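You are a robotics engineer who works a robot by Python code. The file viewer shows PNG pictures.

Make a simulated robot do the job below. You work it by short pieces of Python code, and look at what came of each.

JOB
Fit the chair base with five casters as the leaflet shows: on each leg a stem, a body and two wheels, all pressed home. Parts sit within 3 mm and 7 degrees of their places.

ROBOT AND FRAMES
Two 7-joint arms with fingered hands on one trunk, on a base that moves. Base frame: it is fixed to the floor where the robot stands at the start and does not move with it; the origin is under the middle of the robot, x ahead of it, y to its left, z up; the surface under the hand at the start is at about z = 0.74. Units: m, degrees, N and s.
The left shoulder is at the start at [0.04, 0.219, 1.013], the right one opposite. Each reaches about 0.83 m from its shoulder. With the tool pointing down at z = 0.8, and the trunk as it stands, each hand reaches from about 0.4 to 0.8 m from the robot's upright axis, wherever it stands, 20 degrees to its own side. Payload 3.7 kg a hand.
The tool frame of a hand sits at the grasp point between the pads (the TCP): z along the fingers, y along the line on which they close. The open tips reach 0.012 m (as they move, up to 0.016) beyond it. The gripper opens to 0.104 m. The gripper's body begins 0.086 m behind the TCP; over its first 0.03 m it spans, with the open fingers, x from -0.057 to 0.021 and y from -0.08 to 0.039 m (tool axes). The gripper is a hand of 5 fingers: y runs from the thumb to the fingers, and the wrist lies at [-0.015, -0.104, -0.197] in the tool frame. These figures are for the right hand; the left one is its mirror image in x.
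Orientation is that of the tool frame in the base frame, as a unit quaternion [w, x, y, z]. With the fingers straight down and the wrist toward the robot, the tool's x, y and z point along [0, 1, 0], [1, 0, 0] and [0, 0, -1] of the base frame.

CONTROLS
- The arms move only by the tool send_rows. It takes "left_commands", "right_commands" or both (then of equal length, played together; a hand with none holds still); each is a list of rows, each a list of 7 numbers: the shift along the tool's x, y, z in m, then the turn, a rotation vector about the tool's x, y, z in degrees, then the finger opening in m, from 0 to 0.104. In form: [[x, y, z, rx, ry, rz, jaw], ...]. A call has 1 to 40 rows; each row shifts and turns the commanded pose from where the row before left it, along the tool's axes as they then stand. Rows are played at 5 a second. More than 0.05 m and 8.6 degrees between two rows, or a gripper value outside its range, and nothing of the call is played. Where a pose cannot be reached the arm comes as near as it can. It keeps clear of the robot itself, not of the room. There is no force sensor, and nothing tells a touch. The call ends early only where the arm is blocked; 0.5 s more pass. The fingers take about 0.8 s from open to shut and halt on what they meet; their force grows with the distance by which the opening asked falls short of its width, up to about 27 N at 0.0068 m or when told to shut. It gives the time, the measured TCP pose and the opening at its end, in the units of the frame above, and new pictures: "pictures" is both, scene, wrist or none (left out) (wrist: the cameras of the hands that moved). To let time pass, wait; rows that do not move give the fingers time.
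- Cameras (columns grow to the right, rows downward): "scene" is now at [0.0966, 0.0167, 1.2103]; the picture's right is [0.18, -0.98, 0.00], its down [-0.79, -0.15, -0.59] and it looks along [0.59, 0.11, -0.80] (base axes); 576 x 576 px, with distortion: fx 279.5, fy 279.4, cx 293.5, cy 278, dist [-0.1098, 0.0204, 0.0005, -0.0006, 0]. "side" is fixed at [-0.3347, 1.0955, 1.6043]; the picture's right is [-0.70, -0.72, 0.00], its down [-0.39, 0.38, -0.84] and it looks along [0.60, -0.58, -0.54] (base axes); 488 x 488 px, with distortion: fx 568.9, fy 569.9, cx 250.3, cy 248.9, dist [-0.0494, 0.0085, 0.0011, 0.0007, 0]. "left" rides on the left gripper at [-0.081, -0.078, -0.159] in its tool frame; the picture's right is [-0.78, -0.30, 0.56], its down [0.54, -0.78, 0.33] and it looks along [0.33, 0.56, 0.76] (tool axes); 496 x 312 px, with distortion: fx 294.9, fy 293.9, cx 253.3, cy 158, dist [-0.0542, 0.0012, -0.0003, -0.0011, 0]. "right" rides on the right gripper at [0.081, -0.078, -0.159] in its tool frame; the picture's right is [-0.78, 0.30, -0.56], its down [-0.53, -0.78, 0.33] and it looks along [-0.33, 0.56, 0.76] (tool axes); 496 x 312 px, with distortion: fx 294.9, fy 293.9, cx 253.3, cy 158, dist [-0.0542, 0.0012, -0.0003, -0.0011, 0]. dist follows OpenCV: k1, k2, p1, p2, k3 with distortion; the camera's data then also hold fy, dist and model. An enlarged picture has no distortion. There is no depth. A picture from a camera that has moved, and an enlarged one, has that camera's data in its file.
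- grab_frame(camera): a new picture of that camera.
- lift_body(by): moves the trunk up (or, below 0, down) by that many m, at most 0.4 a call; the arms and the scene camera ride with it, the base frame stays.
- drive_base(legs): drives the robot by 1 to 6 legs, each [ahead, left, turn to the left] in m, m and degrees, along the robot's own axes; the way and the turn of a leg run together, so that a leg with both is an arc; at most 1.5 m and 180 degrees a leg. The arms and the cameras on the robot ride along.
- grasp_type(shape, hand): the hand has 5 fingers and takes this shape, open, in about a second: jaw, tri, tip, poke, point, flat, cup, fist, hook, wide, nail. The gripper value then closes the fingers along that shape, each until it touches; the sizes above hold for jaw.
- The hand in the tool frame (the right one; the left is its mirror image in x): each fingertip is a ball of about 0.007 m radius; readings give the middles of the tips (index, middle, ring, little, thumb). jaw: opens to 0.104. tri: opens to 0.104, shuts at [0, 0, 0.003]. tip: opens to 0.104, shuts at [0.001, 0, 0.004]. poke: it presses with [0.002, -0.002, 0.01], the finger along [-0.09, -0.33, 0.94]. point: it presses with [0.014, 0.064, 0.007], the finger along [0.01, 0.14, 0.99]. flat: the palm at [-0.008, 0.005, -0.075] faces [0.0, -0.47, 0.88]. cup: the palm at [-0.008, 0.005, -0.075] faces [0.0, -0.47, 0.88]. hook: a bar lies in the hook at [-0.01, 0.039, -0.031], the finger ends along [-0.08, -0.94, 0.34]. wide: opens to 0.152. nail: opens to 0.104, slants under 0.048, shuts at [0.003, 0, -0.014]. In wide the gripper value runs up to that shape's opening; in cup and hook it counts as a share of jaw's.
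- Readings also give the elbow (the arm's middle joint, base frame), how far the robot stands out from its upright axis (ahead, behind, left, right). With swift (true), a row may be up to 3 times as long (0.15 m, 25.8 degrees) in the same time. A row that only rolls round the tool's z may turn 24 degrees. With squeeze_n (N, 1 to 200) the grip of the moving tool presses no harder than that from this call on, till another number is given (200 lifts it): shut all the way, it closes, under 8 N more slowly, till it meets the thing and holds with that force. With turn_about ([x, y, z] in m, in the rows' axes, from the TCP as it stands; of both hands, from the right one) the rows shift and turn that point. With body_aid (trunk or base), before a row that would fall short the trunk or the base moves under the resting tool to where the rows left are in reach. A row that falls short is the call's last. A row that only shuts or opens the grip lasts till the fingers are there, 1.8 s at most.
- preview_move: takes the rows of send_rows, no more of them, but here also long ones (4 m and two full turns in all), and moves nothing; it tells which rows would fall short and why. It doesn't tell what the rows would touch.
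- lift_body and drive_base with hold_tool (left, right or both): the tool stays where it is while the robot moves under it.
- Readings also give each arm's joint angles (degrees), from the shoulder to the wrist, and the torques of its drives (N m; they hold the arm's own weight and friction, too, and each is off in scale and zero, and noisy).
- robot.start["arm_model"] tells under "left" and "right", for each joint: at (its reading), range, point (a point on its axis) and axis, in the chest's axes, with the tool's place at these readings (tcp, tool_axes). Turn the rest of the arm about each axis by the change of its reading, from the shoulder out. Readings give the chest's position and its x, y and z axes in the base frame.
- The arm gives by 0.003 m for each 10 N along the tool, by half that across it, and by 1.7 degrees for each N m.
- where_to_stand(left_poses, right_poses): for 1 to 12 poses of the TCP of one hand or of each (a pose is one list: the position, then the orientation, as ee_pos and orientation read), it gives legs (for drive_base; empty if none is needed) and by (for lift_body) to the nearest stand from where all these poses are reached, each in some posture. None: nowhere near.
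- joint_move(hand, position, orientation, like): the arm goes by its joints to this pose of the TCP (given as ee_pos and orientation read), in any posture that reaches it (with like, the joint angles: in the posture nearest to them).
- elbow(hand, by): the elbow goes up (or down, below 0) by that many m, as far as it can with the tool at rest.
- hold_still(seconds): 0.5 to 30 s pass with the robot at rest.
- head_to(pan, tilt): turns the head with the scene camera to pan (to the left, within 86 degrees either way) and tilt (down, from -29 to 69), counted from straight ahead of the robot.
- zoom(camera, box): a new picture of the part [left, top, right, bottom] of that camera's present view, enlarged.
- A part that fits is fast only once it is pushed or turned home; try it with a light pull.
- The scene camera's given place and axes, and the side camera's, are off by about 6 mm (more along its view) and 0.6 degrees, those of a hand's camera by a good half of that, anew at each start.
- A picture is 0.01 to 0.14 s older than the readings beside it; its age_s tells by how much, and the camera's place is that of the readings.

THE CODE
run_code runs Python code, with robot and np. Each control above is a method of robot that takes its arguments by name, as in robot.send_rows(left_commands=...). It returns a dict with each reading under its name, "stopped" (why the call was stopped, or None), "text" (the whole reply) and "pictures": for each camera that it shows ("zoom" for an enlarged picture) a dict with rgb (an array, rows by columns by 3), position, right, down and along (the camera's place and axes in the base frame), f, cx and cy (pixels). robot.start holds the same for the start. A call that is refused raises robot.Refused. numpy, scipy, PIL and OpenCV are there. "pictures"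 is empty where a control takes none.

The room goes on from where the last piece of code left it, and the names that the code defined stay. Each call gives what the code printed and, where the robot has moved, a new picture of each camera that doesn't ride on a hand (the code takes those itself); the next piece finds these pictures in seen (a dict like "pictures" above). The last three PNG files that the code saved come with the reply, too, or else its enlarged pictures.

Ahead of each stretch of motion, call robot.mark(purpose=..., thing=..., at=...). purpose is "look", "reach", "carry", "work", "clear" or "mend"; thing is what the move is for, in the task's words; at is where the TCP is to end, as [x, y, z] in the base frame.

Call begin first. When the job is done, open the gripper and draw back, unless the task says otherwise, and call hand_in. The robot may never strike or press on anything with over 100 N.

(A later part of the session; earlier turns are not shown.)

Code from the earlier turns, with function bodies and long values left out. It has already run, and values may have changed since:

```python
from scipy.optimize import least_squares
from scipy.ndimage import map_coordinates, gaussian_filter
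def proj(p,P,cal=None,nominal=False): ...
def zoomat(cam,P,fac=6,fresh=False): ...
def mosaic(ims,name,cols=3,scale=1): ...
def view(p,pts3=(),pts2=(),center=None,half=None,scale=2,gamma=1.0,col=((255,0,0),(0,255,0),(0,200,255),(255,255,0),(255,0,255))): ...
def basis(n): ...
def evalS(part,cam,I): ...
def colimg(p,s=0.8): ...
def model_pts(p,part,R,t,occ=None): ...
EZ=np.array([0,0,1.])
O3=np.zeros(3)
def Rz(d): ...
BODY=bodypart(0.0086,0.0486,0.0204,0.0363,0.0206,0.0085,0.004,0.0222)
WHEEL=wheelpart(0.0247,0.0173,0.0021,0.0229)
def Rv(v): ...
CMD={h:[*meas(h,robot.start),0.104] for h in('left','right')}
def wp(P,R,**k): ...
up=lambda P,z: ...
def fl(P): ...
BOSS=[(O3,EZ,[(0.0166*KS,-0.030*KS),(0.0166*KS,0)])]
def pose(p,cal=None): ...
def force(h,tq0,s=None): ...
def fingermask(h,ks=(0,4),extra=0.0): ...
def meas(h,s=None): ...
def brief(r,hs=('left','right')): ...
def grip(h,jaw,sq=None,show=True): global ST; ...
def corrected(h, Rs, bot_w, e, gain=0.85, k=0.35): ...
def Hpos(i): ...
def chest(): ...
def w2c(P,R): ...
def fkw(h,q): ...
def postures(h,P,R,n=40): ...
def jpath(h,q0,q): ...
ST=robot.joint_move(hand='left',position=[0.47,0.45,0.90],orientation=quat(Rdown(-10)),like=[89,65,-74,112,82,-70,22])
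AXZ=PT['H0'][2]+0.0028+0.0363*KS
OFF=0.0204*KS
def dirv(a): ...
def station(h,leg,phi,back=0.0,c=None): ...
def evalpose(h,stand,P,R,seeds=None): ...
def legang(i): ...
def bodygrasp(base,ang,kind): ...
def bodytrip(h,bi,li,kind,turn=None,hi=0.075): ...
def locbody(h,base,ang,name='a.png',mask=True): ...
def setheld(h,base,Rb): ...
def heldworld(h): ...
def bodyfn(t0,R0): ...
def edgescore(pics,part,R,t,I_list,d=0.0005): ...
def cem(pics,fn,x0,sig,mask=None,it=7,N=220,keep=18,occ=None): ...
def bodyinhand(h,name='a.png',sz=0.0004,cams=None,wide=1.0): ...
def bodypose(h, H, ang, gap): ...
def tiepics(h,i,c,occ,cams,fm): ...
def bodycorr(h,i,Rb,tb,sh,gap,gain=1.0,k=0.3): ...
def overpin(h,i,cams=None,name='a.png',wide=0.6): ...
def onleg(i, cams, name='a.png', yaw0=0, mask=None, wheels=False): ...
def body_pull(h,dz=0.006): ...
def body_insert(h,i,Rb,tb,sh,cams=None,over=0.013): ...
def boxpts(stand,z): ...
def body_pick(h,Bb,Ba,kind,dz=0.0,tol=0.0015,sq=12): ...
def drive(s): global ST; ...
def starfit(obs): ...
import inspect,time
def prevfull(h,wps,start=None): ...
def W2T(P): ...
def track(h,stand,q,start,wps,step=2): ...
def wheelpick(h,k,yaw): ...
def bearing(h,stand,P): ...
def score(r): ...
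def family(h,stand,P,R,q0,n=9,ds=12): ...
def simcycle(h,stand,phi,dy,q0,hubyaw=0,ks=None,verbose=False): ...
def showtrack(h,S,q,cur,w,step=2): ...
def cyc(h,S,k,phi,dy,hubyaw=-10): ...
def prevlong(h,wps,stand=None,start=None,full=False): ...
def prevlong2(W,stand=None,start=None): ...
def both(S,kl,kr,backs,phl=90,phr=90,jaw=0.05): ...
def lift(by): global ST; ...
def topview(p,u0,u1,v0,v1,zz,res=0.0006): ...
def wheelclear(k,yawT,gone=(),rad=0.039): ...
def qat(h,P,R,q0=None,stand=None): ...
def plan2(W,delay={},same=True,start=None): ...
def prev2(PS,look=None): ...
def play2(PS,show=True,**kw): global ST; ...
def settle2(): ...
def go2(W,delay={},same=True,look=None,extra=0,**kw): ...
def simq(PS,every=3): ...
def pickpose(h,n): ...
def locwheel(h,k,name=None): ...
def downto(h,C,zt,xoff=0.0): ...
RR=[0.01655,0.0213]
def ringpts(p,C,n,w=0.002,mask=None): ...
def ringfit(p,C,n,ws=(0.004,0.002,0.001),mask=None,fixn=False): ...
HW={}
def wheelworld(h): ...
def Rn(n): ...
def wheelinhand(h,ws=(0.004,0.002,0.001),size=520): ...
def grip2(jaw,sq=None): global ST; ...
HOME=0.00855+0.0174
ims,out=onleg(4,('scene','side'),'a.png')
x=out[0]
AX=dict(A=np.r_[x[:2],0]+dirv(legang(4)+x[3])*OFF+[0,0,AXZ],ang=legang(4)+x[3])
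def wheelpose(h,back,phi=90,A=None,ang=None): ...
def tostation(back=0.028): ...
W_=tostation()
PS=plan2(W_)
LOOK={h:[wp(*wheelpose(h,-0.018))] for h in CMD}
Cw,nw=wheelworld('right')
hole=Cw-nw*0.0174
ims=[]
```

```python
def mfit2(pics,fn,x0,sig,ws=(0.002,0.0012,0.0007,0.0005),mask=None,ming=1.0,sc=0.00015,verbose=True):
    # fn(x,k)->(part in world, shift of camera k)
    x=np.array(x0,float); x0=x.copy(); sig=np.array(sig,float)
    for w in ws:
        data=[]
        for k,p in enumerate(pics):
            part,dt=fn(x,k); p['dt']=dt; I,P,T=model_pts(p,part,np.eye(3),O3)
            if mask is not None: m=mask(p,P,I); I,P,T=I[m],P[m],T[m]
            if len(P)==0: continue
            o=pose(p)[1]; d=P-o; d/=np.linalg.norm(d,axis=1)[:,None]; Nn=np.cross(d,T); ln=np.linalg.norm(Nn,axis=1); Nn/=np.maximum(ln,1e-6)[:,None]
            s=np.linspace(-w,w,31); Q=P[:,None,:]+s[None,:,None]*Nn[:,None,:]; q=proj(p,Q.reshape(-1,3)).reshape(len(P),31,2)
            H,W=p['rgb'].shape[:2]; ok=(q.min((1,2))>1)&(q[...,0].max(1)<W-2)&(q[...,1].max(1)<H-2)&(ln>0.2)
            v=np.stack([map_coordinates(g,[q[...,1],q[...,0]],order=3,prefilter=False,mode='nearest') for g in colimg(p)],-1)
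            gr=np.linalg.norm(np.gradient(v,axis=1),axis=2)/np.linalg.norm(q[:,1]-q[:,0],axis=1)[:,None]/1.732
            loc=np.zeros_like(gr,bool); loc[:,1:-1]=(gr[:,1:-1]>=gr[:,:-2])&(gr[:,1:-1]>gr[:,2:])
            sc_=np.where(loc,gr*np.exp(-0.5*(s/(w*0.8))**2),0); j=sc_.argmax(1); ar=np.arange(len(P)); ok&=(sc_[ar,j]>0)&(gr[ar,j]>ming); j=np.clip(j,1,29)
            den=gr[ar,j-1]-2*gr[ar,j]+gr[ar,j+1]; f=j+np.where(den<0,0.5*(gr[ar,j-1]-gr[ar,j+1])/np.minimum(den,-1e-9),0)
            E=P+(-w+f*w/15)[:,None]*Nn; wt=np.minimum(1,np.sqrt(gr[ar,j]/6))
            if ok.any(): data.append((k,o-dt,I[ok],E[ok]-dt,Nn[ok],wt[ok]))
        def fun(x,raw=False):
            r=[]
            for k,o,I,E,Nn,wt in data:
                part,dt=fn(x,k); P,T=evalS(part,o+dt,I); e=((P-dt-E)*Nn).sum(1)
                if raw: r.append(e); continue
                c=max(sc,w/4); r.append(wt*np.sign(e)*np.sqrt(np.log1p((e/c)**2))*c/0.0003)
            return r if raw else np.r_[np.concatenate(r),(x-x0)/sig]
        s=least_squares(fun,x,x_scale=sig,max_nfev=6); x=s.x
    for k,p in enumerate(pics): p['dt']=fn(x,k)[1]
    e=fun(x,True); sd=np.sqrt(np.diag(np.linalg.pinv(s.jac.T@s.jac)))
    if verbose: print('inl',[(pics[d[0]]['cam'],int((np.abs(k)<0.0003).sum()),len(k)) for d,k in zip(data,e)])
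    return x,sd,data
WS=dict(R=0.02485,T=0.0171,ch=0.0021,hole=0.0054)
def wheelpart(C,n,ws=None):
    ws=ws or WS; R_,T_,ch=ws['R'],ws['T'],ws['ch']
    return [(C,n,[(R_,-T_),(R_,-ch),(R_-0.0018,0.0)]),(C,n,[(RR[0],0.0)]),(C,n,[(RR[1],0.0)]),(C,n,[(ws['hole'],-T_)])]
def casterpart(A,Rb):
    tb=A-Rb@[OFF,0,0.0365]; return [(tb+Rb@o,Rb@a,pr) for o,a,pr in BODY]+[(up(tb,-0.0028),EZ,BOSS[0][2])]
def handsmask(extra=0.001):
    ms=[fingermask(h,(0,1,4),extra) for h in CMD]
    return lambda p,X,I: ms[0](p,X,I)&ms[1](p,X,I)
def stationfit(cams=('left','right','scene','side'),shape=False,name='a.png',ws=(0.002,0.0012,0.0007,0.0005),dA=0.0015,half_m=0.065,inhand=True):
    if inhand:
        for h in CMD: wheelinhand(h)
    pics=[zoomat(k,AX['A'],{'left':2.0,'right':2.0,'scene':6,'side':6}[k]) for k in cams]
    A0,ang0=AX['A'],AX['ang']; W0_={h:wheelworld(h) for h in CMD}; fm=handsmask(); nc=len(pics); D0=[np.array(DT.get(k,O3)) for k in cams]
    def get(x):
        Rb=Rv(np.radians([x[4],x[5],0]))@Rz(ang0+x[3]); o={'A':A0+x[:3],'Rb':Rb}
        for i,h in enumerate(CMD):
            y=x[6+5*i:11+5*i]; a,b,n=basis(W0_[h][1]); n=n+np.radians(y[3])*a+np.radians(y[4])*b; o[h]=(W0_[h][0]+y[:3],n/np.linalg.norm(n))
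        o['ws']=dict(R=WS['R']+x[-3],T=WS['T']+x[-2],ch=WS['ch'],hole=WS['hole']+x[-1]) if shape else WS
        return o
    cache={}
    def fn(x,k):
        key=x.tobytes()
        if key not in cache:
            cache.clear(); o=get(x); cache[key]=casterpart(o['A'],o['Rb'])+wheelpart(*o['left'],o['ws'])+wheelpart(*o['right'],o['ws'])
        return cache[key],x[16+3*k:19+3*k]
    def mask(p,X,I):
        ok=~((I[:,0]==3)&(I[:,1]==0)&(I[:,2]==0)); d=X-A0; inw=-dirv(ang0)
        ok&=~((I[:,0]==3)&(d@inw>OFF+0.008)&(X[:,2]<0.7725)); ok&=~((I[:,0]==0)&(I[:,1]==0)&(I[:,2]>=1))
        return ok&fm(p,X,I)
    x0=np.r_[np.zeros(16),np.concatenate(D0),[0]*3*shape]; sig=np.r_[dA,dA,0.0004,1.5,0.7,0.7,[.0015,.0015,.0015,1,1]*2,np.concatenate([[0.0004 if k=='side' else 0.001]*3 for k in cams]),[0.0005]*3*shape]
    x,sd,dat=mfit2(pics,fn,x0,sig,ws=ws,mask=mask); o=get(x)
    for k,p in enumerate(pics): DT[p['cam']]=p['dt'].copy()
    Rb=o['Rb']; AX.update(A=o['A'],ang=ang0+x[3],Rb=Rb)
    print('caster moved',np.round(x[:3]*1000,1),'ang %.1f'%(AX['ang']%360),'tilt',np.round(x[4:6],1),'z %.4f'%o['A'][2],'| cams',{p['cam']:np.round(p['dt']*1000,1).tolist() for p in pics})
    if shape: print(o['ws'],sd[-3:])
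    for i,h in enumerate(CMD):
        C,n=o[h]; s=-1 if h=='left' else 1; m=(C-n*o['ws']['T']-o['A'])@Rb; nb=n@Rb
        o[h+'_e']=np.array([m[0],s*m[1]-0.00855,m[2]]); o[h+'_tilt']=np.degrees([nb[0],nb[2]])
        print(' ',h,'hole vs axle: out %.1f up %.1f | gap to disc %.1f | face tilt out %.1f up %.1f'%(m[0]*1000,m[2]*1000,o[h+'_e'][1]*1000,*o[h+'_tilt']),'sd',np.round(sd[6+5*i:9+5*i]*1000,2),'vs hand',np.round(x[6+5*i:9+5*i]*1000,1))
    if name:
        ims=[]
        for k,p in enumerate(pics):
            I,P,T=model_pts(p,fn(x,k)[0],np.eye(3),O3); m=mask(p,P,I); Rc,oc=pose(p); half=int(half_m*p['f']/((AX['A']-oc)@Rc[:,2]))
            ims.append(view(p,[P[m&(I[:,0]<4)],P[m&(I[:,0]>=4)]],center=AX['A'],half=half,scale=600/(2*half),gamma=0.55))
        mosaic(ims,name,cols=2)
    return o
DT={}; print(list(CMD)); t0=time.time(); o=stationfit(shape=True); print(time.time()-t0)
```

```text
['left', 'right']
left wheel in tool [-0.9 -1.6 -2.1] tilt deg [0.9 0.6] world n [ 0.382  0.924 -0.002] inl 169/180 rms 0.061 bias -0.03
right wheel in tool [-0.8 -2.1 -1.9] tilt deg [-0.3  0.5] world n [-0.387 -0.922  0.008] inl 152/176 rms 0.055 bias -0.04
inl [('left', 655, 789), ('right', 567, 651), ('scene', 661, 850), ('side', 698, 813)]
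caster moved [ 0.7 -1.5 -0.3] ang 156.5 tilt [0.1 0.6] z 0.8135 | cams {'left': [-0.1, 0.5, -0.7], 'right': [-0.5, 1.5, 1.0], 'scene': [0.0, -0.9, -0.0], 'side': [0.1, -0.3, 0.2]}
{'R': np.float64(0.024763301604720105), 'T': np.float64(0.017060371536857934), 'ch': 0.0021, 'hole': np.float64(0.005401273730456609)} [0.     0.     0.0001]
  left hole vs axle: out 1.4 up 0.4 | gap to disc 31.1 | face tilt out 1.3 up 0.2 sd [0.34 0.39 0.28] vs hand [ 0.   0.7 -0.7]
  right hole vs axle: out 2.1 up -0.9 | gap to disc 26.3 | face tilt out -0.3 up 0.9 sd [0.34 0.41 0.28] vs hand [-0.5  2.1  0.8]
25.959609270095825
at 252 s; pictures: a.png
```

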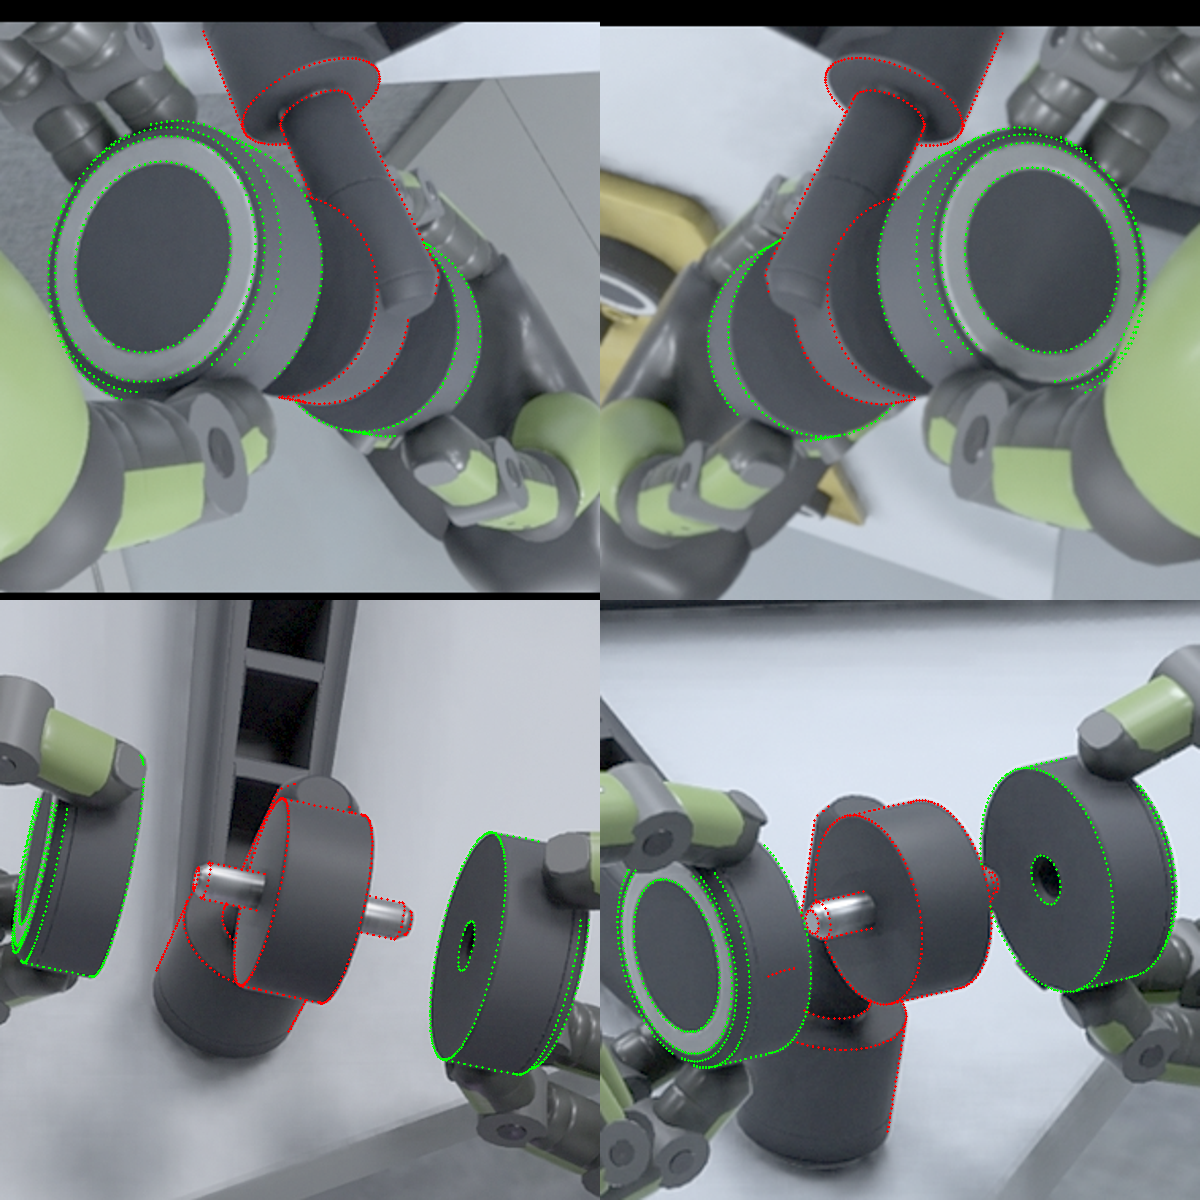

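```python
WS.update(R=0.02477,T=0.01706)
def wheelcorr(h,o,gap,gain=1.0,rgain=1.0,k=0.0):
    P,R=meas(h); Pc,Rc=CMD[h][:2]; C,n=o[h]; Rb=o['Rb']; ax=Rb[:,1]*(-1 if h=='left' else 1)
    hole=C-n*WS['T']; dR=Rv(np.cross(n,ax)*rgain); tgt=o['A']+ax*(0.00855+gap); d=tgt-hole; d=ax*(d@ax)+gain*(d-ax*(d@ax))
    b=hole-DT.get(h,O3); e=P-Pc; e-=ax*(e@ax)
    return Pc+(b+dR@(P-b)-P)+d+k*e,dR@Rc
T_={h:wheelcorr(h,o,0.016,k=0.2) for h in CMD}
robot.mark(purpose='carry',thing='wheel',at=fl(T_['right'][0]))
go2({h:[wp(*T_[h],v=0.005,w=2)] for h in CMD})
TQ0={h:np.array(ST[h+'_joint torques']) for h in CMD}
o=stationfit(ws=(0.0015,0.001,0.0005))
```

```text
t 253.6 stopped None chest [-0.0579, 0.217, 1.0628]
  left [0.3267 0.0016 0.8119] err mm [-0.1  0.   0.1] deg [ 0.39 -0.1  -0.09] gap 0.0412 q [63.9, -3.1, -80.2, 68.2, 107.9, -61.1, 114.9] elbow z 0.9292
  right [ 0.2972 -0.0734  0.812 ] err mm [-0.7 -3.1 -0.1] deg [0.13 0.02 0.15] gap 0.0415 q [55.1, 106.1, -94.6, 116.8, -22.5, 36.8, -107.1] elbow z 1.0987
left wheel in tool [-0.9 -1.6 -2.2] tilt deg [0.9 0.5] world n [ 0.401  0.916 -0.001] inl 169/180 rms 0.054 bias -0.04
right wheel in tool [-1.1 -2.  -1.8] tilt deg [-0.3  0.5] world n [-0.386 -0.922 -0.015] inl 147/175 rms 0.056 bias -0.05
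inl [('left', 658, 755), ('right', 516, 608), ('scene', 595, 751), ('side', 596, 724)]
caster moved [ 0.1 -0.3  0.2] ang 157.2 tilt [-0.1  0.9] z 0.8137 | cams {'left': [-0.9, 0.8, -1.1], 'right': [0.1, 1.9, 0.5], 'scene': [0.9, -1.7, -0.9], 'side': [-0.0, -0.5, 0.4]}
  left hole vs axle: out 0.6 up -1.1 | gap to disc 15.2 | face tilt out -0.5 up 0.4 sd [0.34 0.39 0.28] vs hand [-0.6  1.2 -1.1]
  right hole vs axle: out 0.3 up 0.4 | gap to disc 16.7 | face tilt out 0.1 up -0.5 sd [0.34 0.41 0.28] vs hand [0.1 2.3 0.3]
at 254 s; pictures: scene, side, a.png
```

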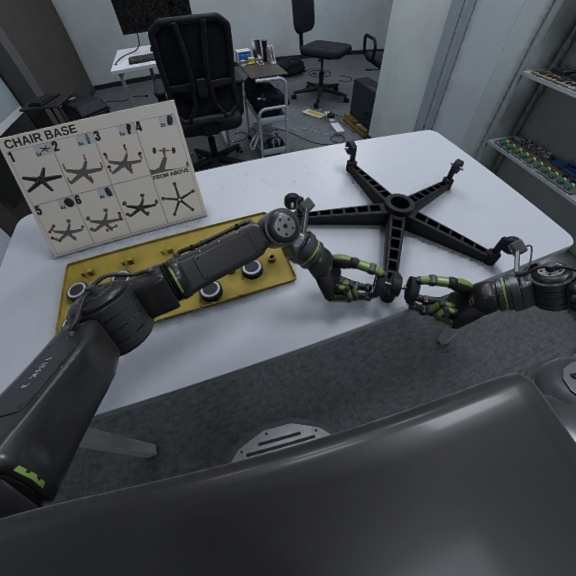

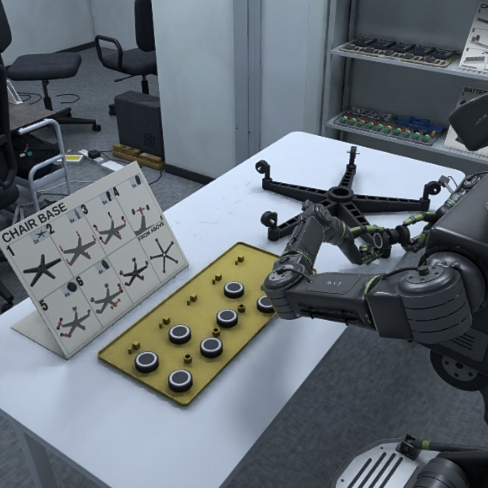

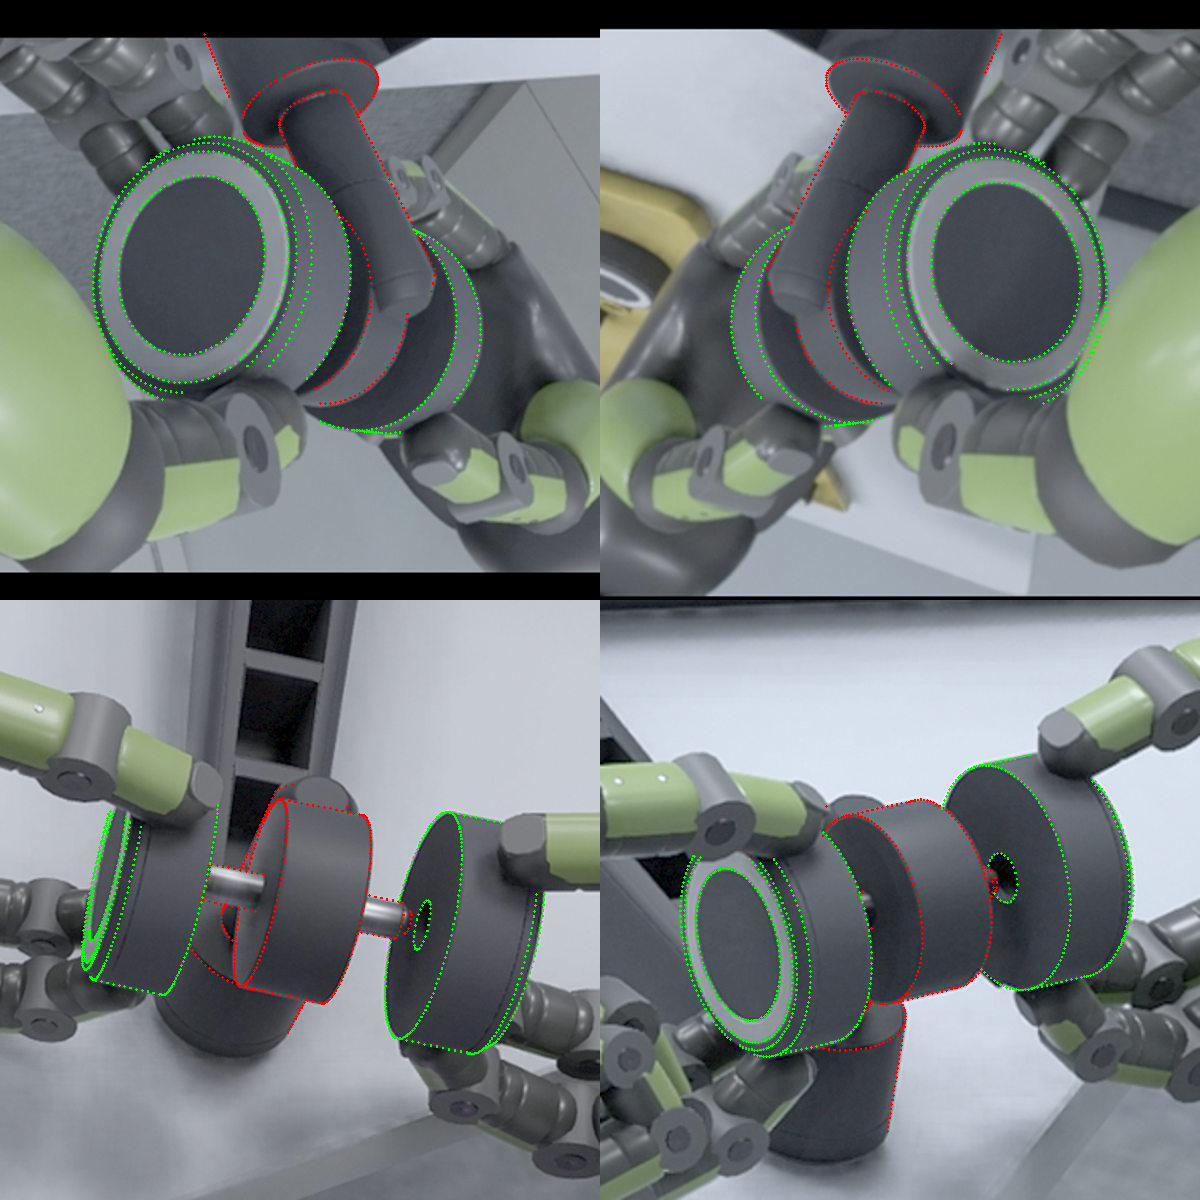

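```python
def engage(o,gap=0.006,**kw):
    W={}
    for h in CMD:
        g=o[h+'_e'][1]; P1,R1=wheelcorr(h,o,max(min(g,0.0145),gap),gain=0.9,rgain=0.5); P2,R2=wheelcorr(h,o,gap,gain=0.9,rgain=0.5)
        W[h]=[wp(P1,R1,v=0.004,w=2,r=0.0005),wp(P2,R2,v=0.003)]
    robot.mark(purpose='work',thing='wheel',at=fl(W['right'][-1]['P']))
    go2(W,**kw)
def forces():
    ax=dirv(AX['ang']+90); Rb=Rz(AX['ang'])
    print('F (out,axle,up)',{h:np.round(force(h,TQ0[h])@Rb,1).tolist() for h in CMD})
engage(o); forces()
o=stationfit(ws=(0.0015,0.001,0.0005))
```

```text
t 254.8 stopped None chest [-0.0579, 0.2172, 1.0624]
  left [ 0.3237 -0.0085  0.8133] err mm [ 0.1 -1.4  0.5] deg [ 0.25 -0.04  0.03] gap 0.0421 q [65.7, -4.0, -83.3, 68.0, 110.9, -58.2, 115.0] elbow z 0.935
  right [ 0.302  -0.0615  0.8106] err mm [-0.3 -1.  -1. ] deg [-0.17  0.04  0.22] gap 0.0415 q [54.1, 105.1, -92.9, 118.2, -24.6, 34.6, -104.1] elbow z 1.0975
F (out,axle,up) {'left': [-3.2, 2.9, -1.8], 'right': [-0.9, -0.9, -0.4]}
left wheel in tool [-1.4 -2.2 -2.3] tilt deg [-1.5 -0.2] world n [0.433 0.901 0.006] inl 169/180 rms 0.060 bias -0.02
right wheel in tool [-1.  -2.  -1.8] tilt deg [-0.1  0.5] world n [-0.381 -0.924 -0.005] inl 153/175 rms 0.061 bias -0.05
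inl [('left', 282, 401), ('right', 476, 542), ('scene', 536, 643), ('side', 465, 546)]
caster moved [-0.   0.1  0. ] ang 157.0 tilt [0.2 1.2] z 0.8138 | cams {'left': [-1.2, 1.2, -1.4], 'right': [0.1, 0.8, 1.6], 'scene': [1.3, -1.9, -1.5], 'side': [0.0, -0.5, 0.3]}
  left hole vs axle: out -0.8 up 1.4 | gap to disc 4.7 | face tilt out -2.2 up -0.6 sd [0.35 0.4  0.28] vs hand [-0.5  0.9 -0.7]
  right hole vs axle: out -0.2 up 0.1 | gap to disc 4.9 | face tilt out 0.1 up 0.3 sd [0.34 0.41 0.28] vs hand [0.1 1.3 1.4]
at 255 s; pictures: scene, side, a.png
```

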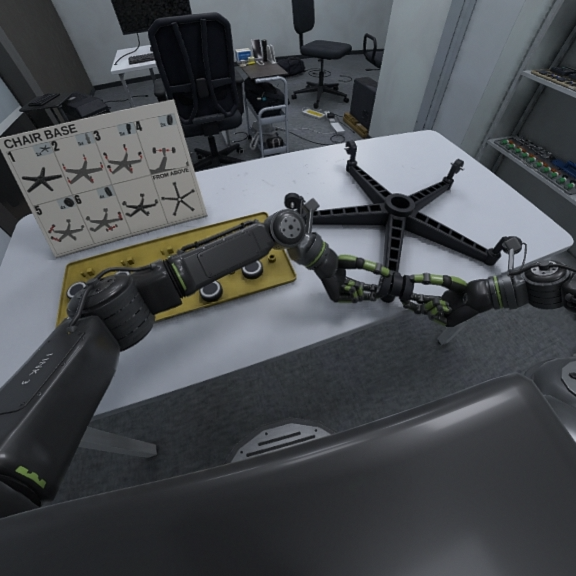

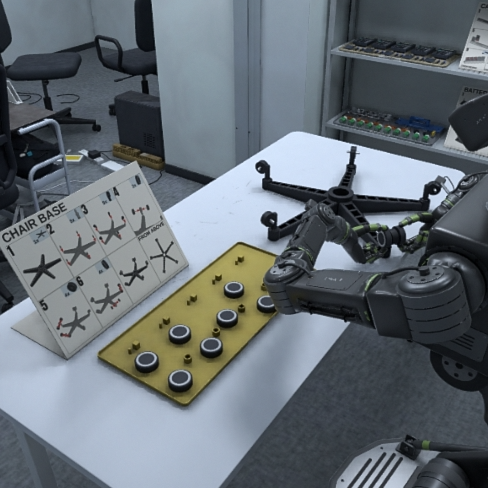

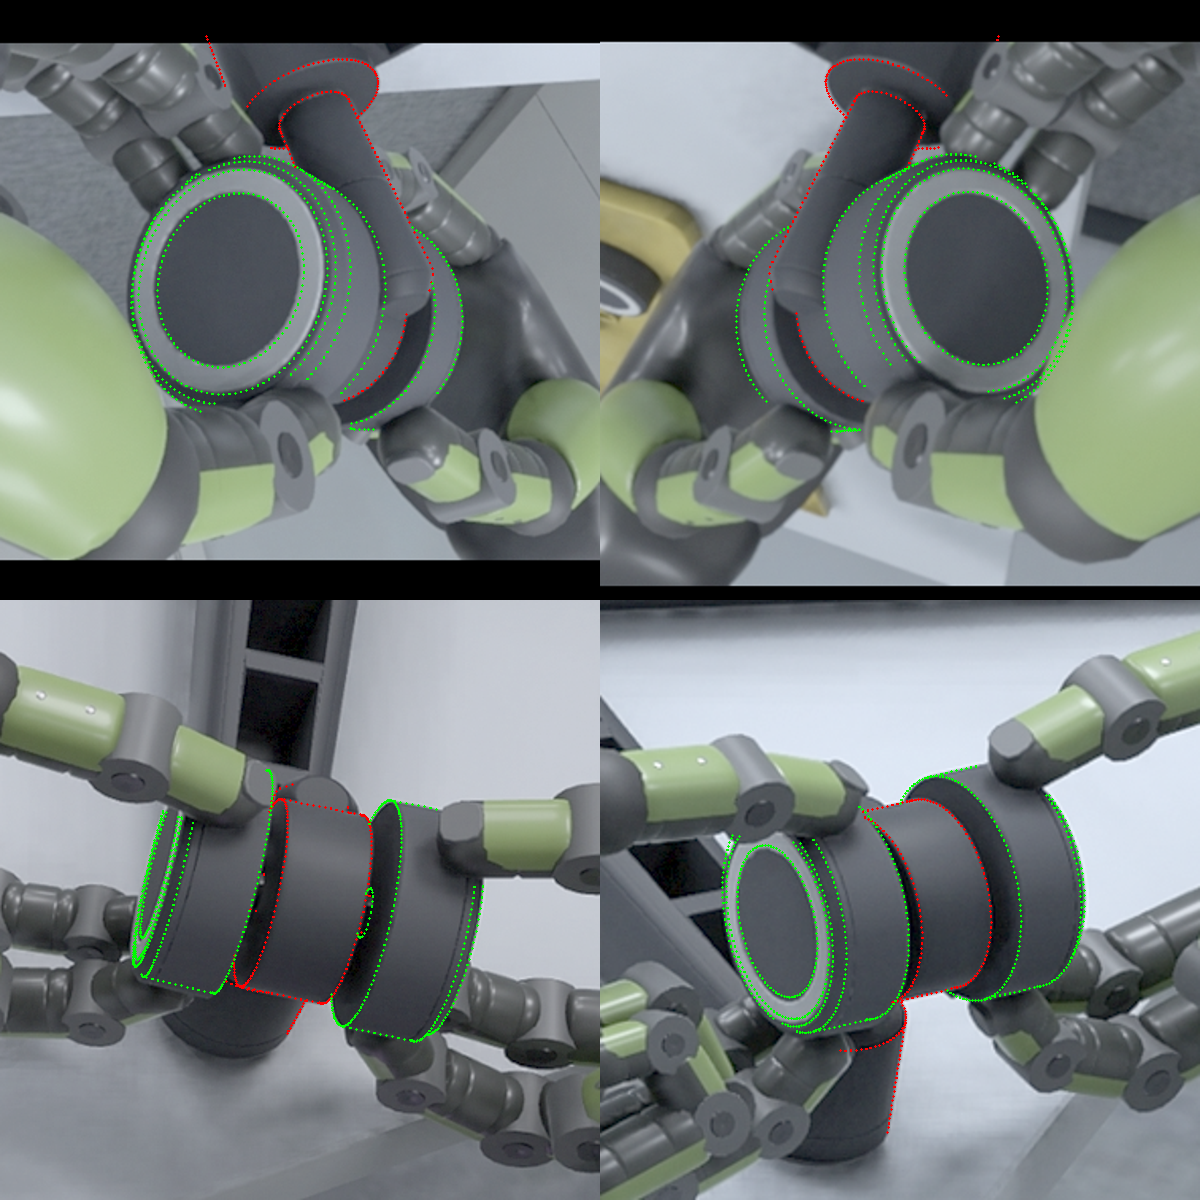

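```python
src=inspect.getsource(stationfit).replace("W0_={h:wheelworld(h) for h in CMD}","W0_={h:(wheelworld(h)[0]+DT.get(h,O3),wheelworld(h)[1]) for h in CMD}")
import linecache
def redefine(src,name):
    fn='<%s>'%name; linecache.cache[fn]=(len(src),None,src.splitlines(True),fn); exec(compile(src,fn,'exec'),globals())
redefine(src,'stationfit')
def axdir(h): return dirv(AX['ang']+90)*(1 if h=='left' else -1)   # the way this hand presses
def press(d,sq=20,v=0.004):
    W={h:[wp(CMD[h][0]+axdir(h)*d[h],CMD[h][1],v=v)] for h in CMD}
    robot.mark(purpose='work',thing='wheel',at=fl(W['right'][-1]['P']))
    go2(W,squeeze_n=sq); forces(); print(ST['left_fingertips'],ST['right_fingertips'])
print(axdir('left'),CMD['left'][1][:,2])
press({h:o[h+'_e'][1]+0.010 for h in CMD})
o=stationfit(ws=(0.0025,0.0015,0.001,0.0005))
```

```text
[-0.3905 -0.9206  0.    ] [-0.41   -0.9121  0.0022]
t 256.0 stopped None chest [-0.0596, 0.2174, 1.0628]
  left [ 0.3218 -0.0128  0.8137] err mm [3.9 7.8 0.9] deg [ 0.32 -0.02  0.27] gap 0.0405 q [65.6, -4.9, -83.3, 67.2, 110.3, -57.8, 115.6] elbow z 0.9354
  right [ 0.3037 -0.0565  0.8103] err mm [-4.4 -9.7 -1.4] deg [-0.48  0.15 -0.35] gap 0.0397 q [53.4, 104.5, -92.1, 118.9, -25.6, 33.1, -102.4] elbow z 1.099
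F (out,axle,up) {'left': [-3.1, 16.7, -3.2], 'right': [-1.7, -20.8, -1.3]}
[[-0.0078, 0.0245, 0.0035], [0.0091, 0.0261, 0.0023], [0.0246, -0.0045, -0.0652], [0.0375, -0.0047, -0.0707], [0.0013, -0.031, 0.0032]] [[0.0078, 0.0259, 0.004], [-0.0093, 0.0248, 0.0028], [-0.0257, -0.0042, -0.066], [-0.0373, -0.0055, -0.0697], [0.0005, -0.0324, 0.0026]]
left wheel in tool [ 0.3 -2.3 -3.6] tilt deg [0.2 0.4] world n [ 0.403  0.915 -0.004] inl 152/178 rms 0.059 bias -0.02
right wheel in tool [-1.  -2.5 -3.3] tilt deg [-0.2  0.7] world n [-0.392 -0.92  -0.003] inl 152/170 rms 0.058 bias -0.03
inl [('left', 550, 611), ('right', 465, 549), ('scene', 472, 572), ('side', 494, 577)]
caster moved [-0.1  0.4  0.2] ang 156.3 tilt [0.3 1.6] z 0.8140 | cams {'left': [-0.5, 0.4, -2.1], 'right': [0.0, 1.5, 1.6], 'scene': [1.3, -1.9, -1.8], 'side': [-0.2, -0.6, 0.2]}
  left hole vs axle: out -0.0 up 0.3 | gap to disc 0.9 | face tilt out 0.1 up 0.0 sd [0.35 0.4  0.28] vs hand [ 1.2 -0.4 -0.4]
  right hole vs axle: out -0.0 up 0.1 | gap to disc 1.0 | face tilt out 0.1 up 0.3 sd [0.34 0.41 0.28] vs hand [-0.1  1.  -0.1]
at 256 s; pictures: scene, side, a.png
```

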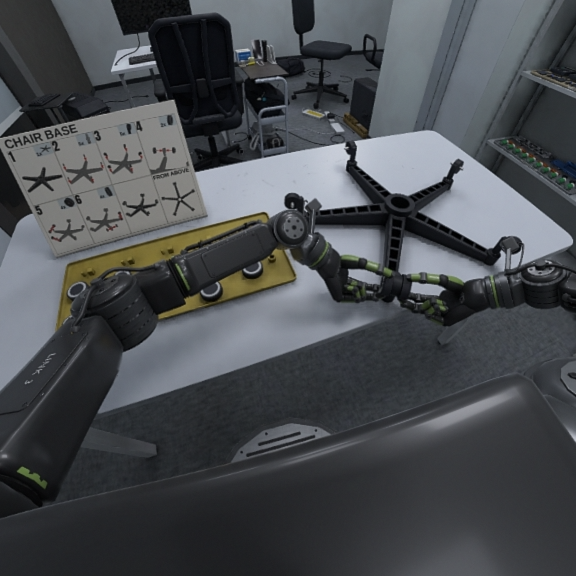

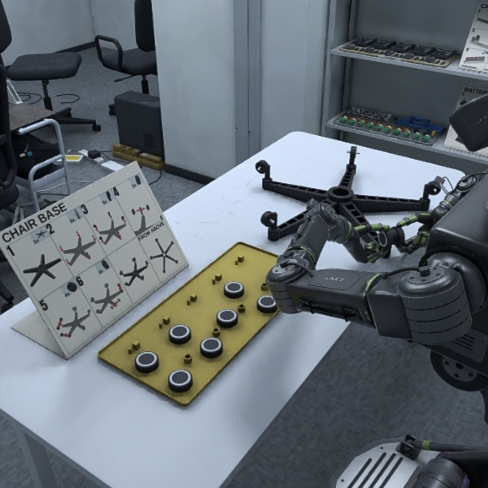

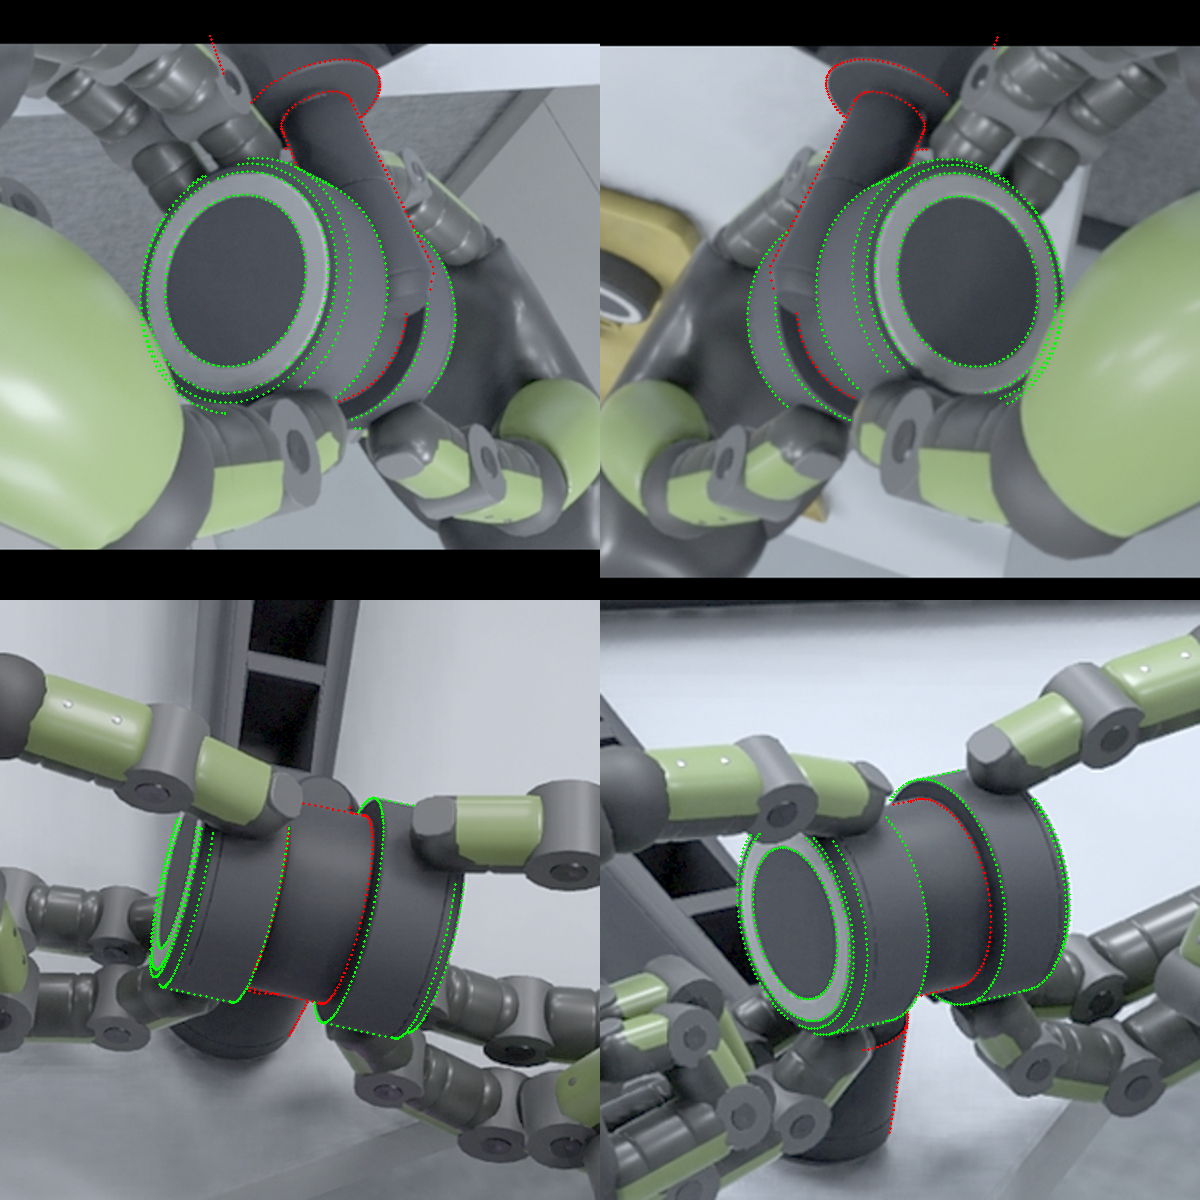

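```python
press({h:0.005 for h in CMD},sq=25,v=0.003)
o=stationfit(ws=(0.0025,0.0015,0.001,0.0005))
```

```text
t 256.8 stopped None chest [-0.0599, 0.2177, 1.0628]
  left [ 0.3217 -0.0135  0.8134] err mm [ 5.8 11.7  0.6] deg [0.38 0.04 0.45] gap 0.0392 q [65.5, -5.0, -83.3, 67.1, 110.2, -57.8, 115.9] elbow z 0.9345
  right [ 0.3045 -0.0558  0.8114] err mm [ -5.7 -13.6  -0.3] deg [-0.22  0.27 -0.58] gap 0.0389 q [53.3, 104.3, -92.0, 118.9, -25.6, 32.8, -102.0] elbow z 1.1002
F (out,axle,up) {'left': [-6.3, 27.0, -5.9], 'right': [-3.2, -28.6, -1.6]}
[[-0.0091, 0.025, 0.0033], [0.0091, 0.0261, 0.0023], [0.0246, -0.0045, -0.0652], [0.0375, -0.0047, -0.0707], [0.0013, -0.031, 0.0032]] [[0.009, 0.0238, 0.0038], [-0.0098, 0.0246, 0.0027], [-0.0257, -0.0042, -0.066], [-0.0373, -0.0055, -0.0697], [0.0005, -0.0324, 0.0026]]
left wheel in tool [ 0.3 -2.5 -4.3] tilt deg [-0.4  0.5] world n [ 0.409  0.913 -0.005] inl 154/177 rms 0.057 bias -0.02
right wheel in tool [-1.4 -2.8 -4.5] tilt deg [-0.3  0.6] world n [-0.397 -0.918 -0.005] inl 146/169 rms 0.058 bias -0.03
inl [('left', 559, 621), ('right', 457, 529), ('scene', 462, 553), ('side', 508, 590)]
caster moved [0.1 0.1 0.1] ang 155.7 tilt [0.4 1.6] z 0.8141 | cams {'left': [-0.5, 0.3, -2.0], 'right': [0.1, 1.9, 0.4], 'scene': [1.2, -2.0, -1.5], 'side': [-0.2, -0.7, 0.3]}
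  left hole vs axle: out -0.1 up 0.2 | gap to disc 0.9 | face tilt out 0.5 up -0.1 sd [0.35 0.4  0.28] vs hand [0.6 0.4 0.3]
  right hole vs axle: out -0.1 up 0.1 | gap to disc 1.0 | face tilt out -0.2 up 0.2 sd [0.34 0.41 0.28] vs hand [ 0.1  0.7 -1.4]
at 257 s; pictures: scene, side, a.png
```

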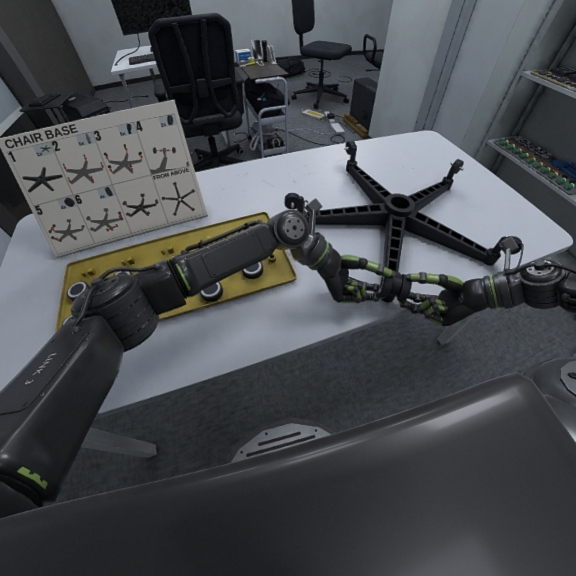

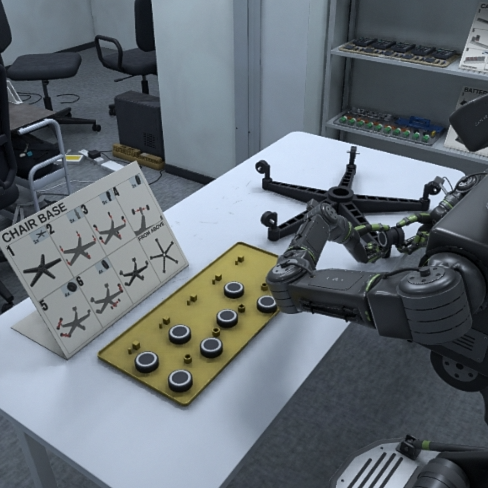

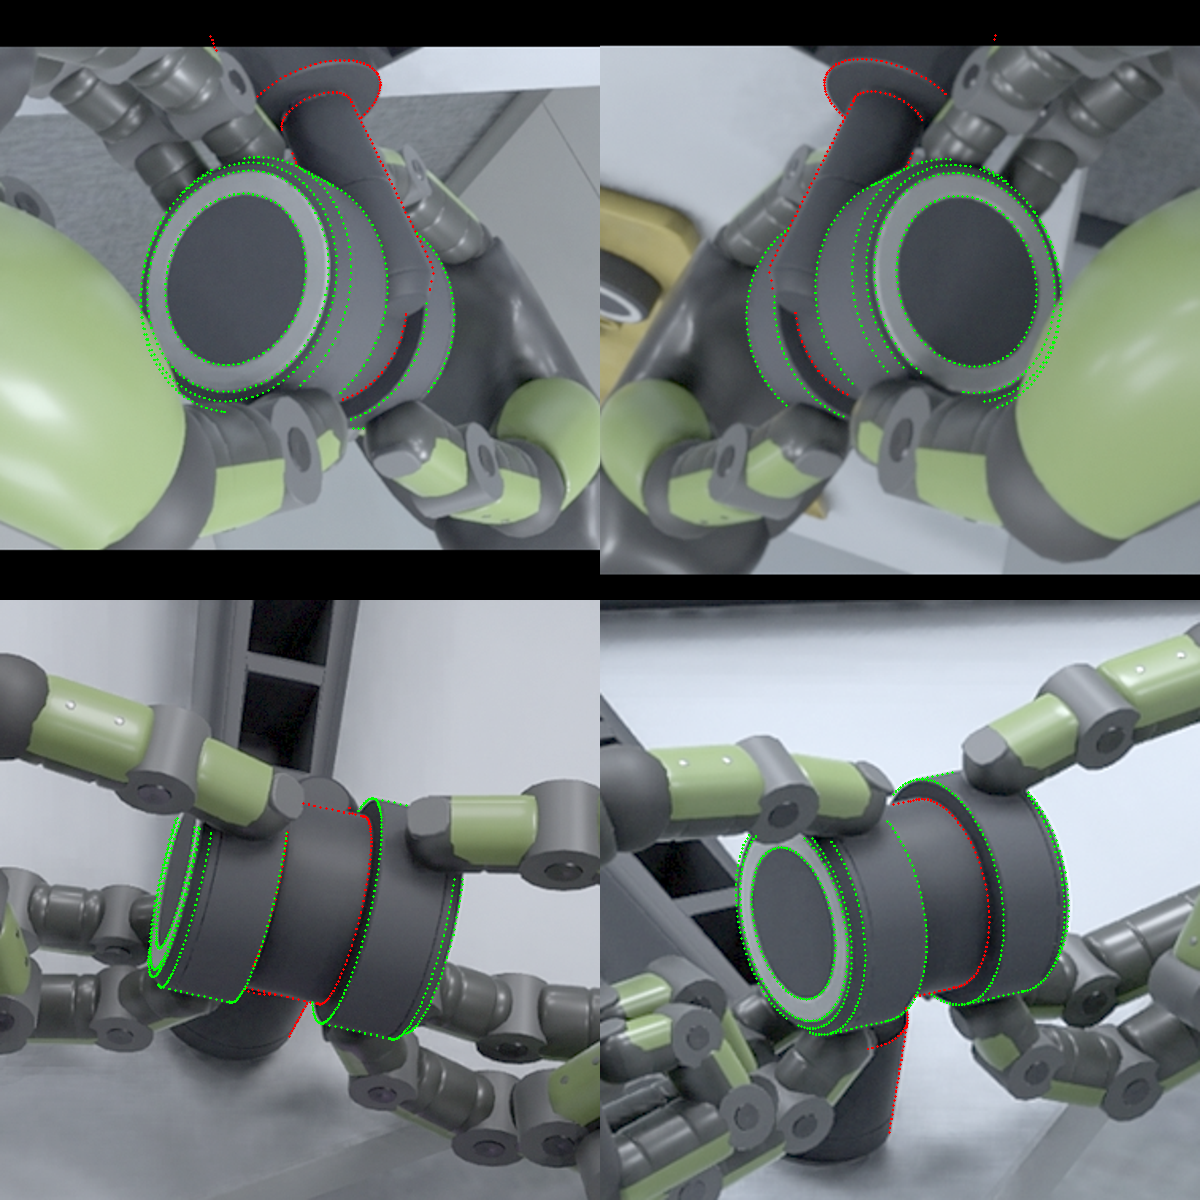

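```python
def pull(d=0.005,sq=5):
    W={}
    for h in CMD:
        a=axdir(h); e=(CMD[h][0]-meas(h)[0])@a; W[h]=[wp(CMD[h][0]-a*(e+d),CMD[h][1],v=0.007)]
    robot.mark(purpose='work',thing='wheel',at=fl(W['right'][-1]['P']))
    go2(W,squeeze_n=sq); forces(); print(ST['left_fingertips'],ST['right_fingertips'])
pull()
o=stationfit(ws=(0.0025,0.0015,0.001,0.0005))
```

```text
t 258.1 stopped None chest [-0.0574, 0.2161, 1.0639]
  left [ 0.3232 -0.0097  0.8124] err mm [-0.1 -1.  -0.4] deg [ 0.11 -0.05 -0.14] gap 0.0419 q [65.9, -4.4, -84.2, 67.5, 111.7, -57.4, 114.6] elbow z 0.9378
  right [ 0.3023 -0.0594  0.8123] err mm [0.2 0.8 0.7] deg [0.01 0.16 0.09] gap 0.0399 q [53.7, 104.8, -92.7, 118.6, -24.4, 34.0, -104.0] elbow z 1.0991
F (out,axle,up) {'left': [-2.3, -1.4, -1.5], 'right': [0.5, 2.8, 2.9]}
[[-0.0092, 0.0267, 0.0046], [0.0097, 0.0272, 0.0043], [0.0246, -0.0045, -0.0652], [0.0375, -0.0047, -0.0707], [-0.0004, -0.0315, 0.0026]] [[0.0088, 0.0267, 0.0041], [-0.0093, 0.0269, 0.0054], [-0.0257, -0.0042, -0.066], [-0.0373, -0.0055, -0.0697], [0.0005, -0.0324, 0.0026]]
left wheel in tool [-0.3 -2.4 -1.7] tilt deg [0.2 0.3] world n [ 0.409  0.912 -0.005] inl 167/180 rms 0.058 bias -0.03
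right wheel in tool [-0.9 -1.5 -0.8] tilt deg [-1.1  0.3] world n [-0.4   -0.917 -0.003] inl 155/180 rms 0.060 bias -0.03
inl [('left', 542, 606), ('right', 477, 549), ('scene', 498, 588), ('side', 501, 609)]
caster moved [-0.2  0.  -0.2] ang 156.2 tilt [0.1 1.1] z 0.8139 | cams {'left': [-1.5, -0.7, -1.1], 'right': [0.2, 2.0, 0.5], 'scene': [1.3, -2.0, -1.5], 'side': [-0.0, -0.5, 0.3]}
  left hole vs axle: out -0.2 up 0.0 | gap to disc 0.9 | face tilt out 0.1 up 0.1 sd [0.34 0.4  0.28] vs hand [-0.7 -0.7  1.1]
  right hole vs axle: out -0.2 up -0.1 | gap to disc 1.2 | face tilt out 0.4 up 0.4 sd [0.34 0.41 0.28] vs hand [ 0.1  0.5 -0.1]
at 258 s; pictures: scene, side, a.png
```

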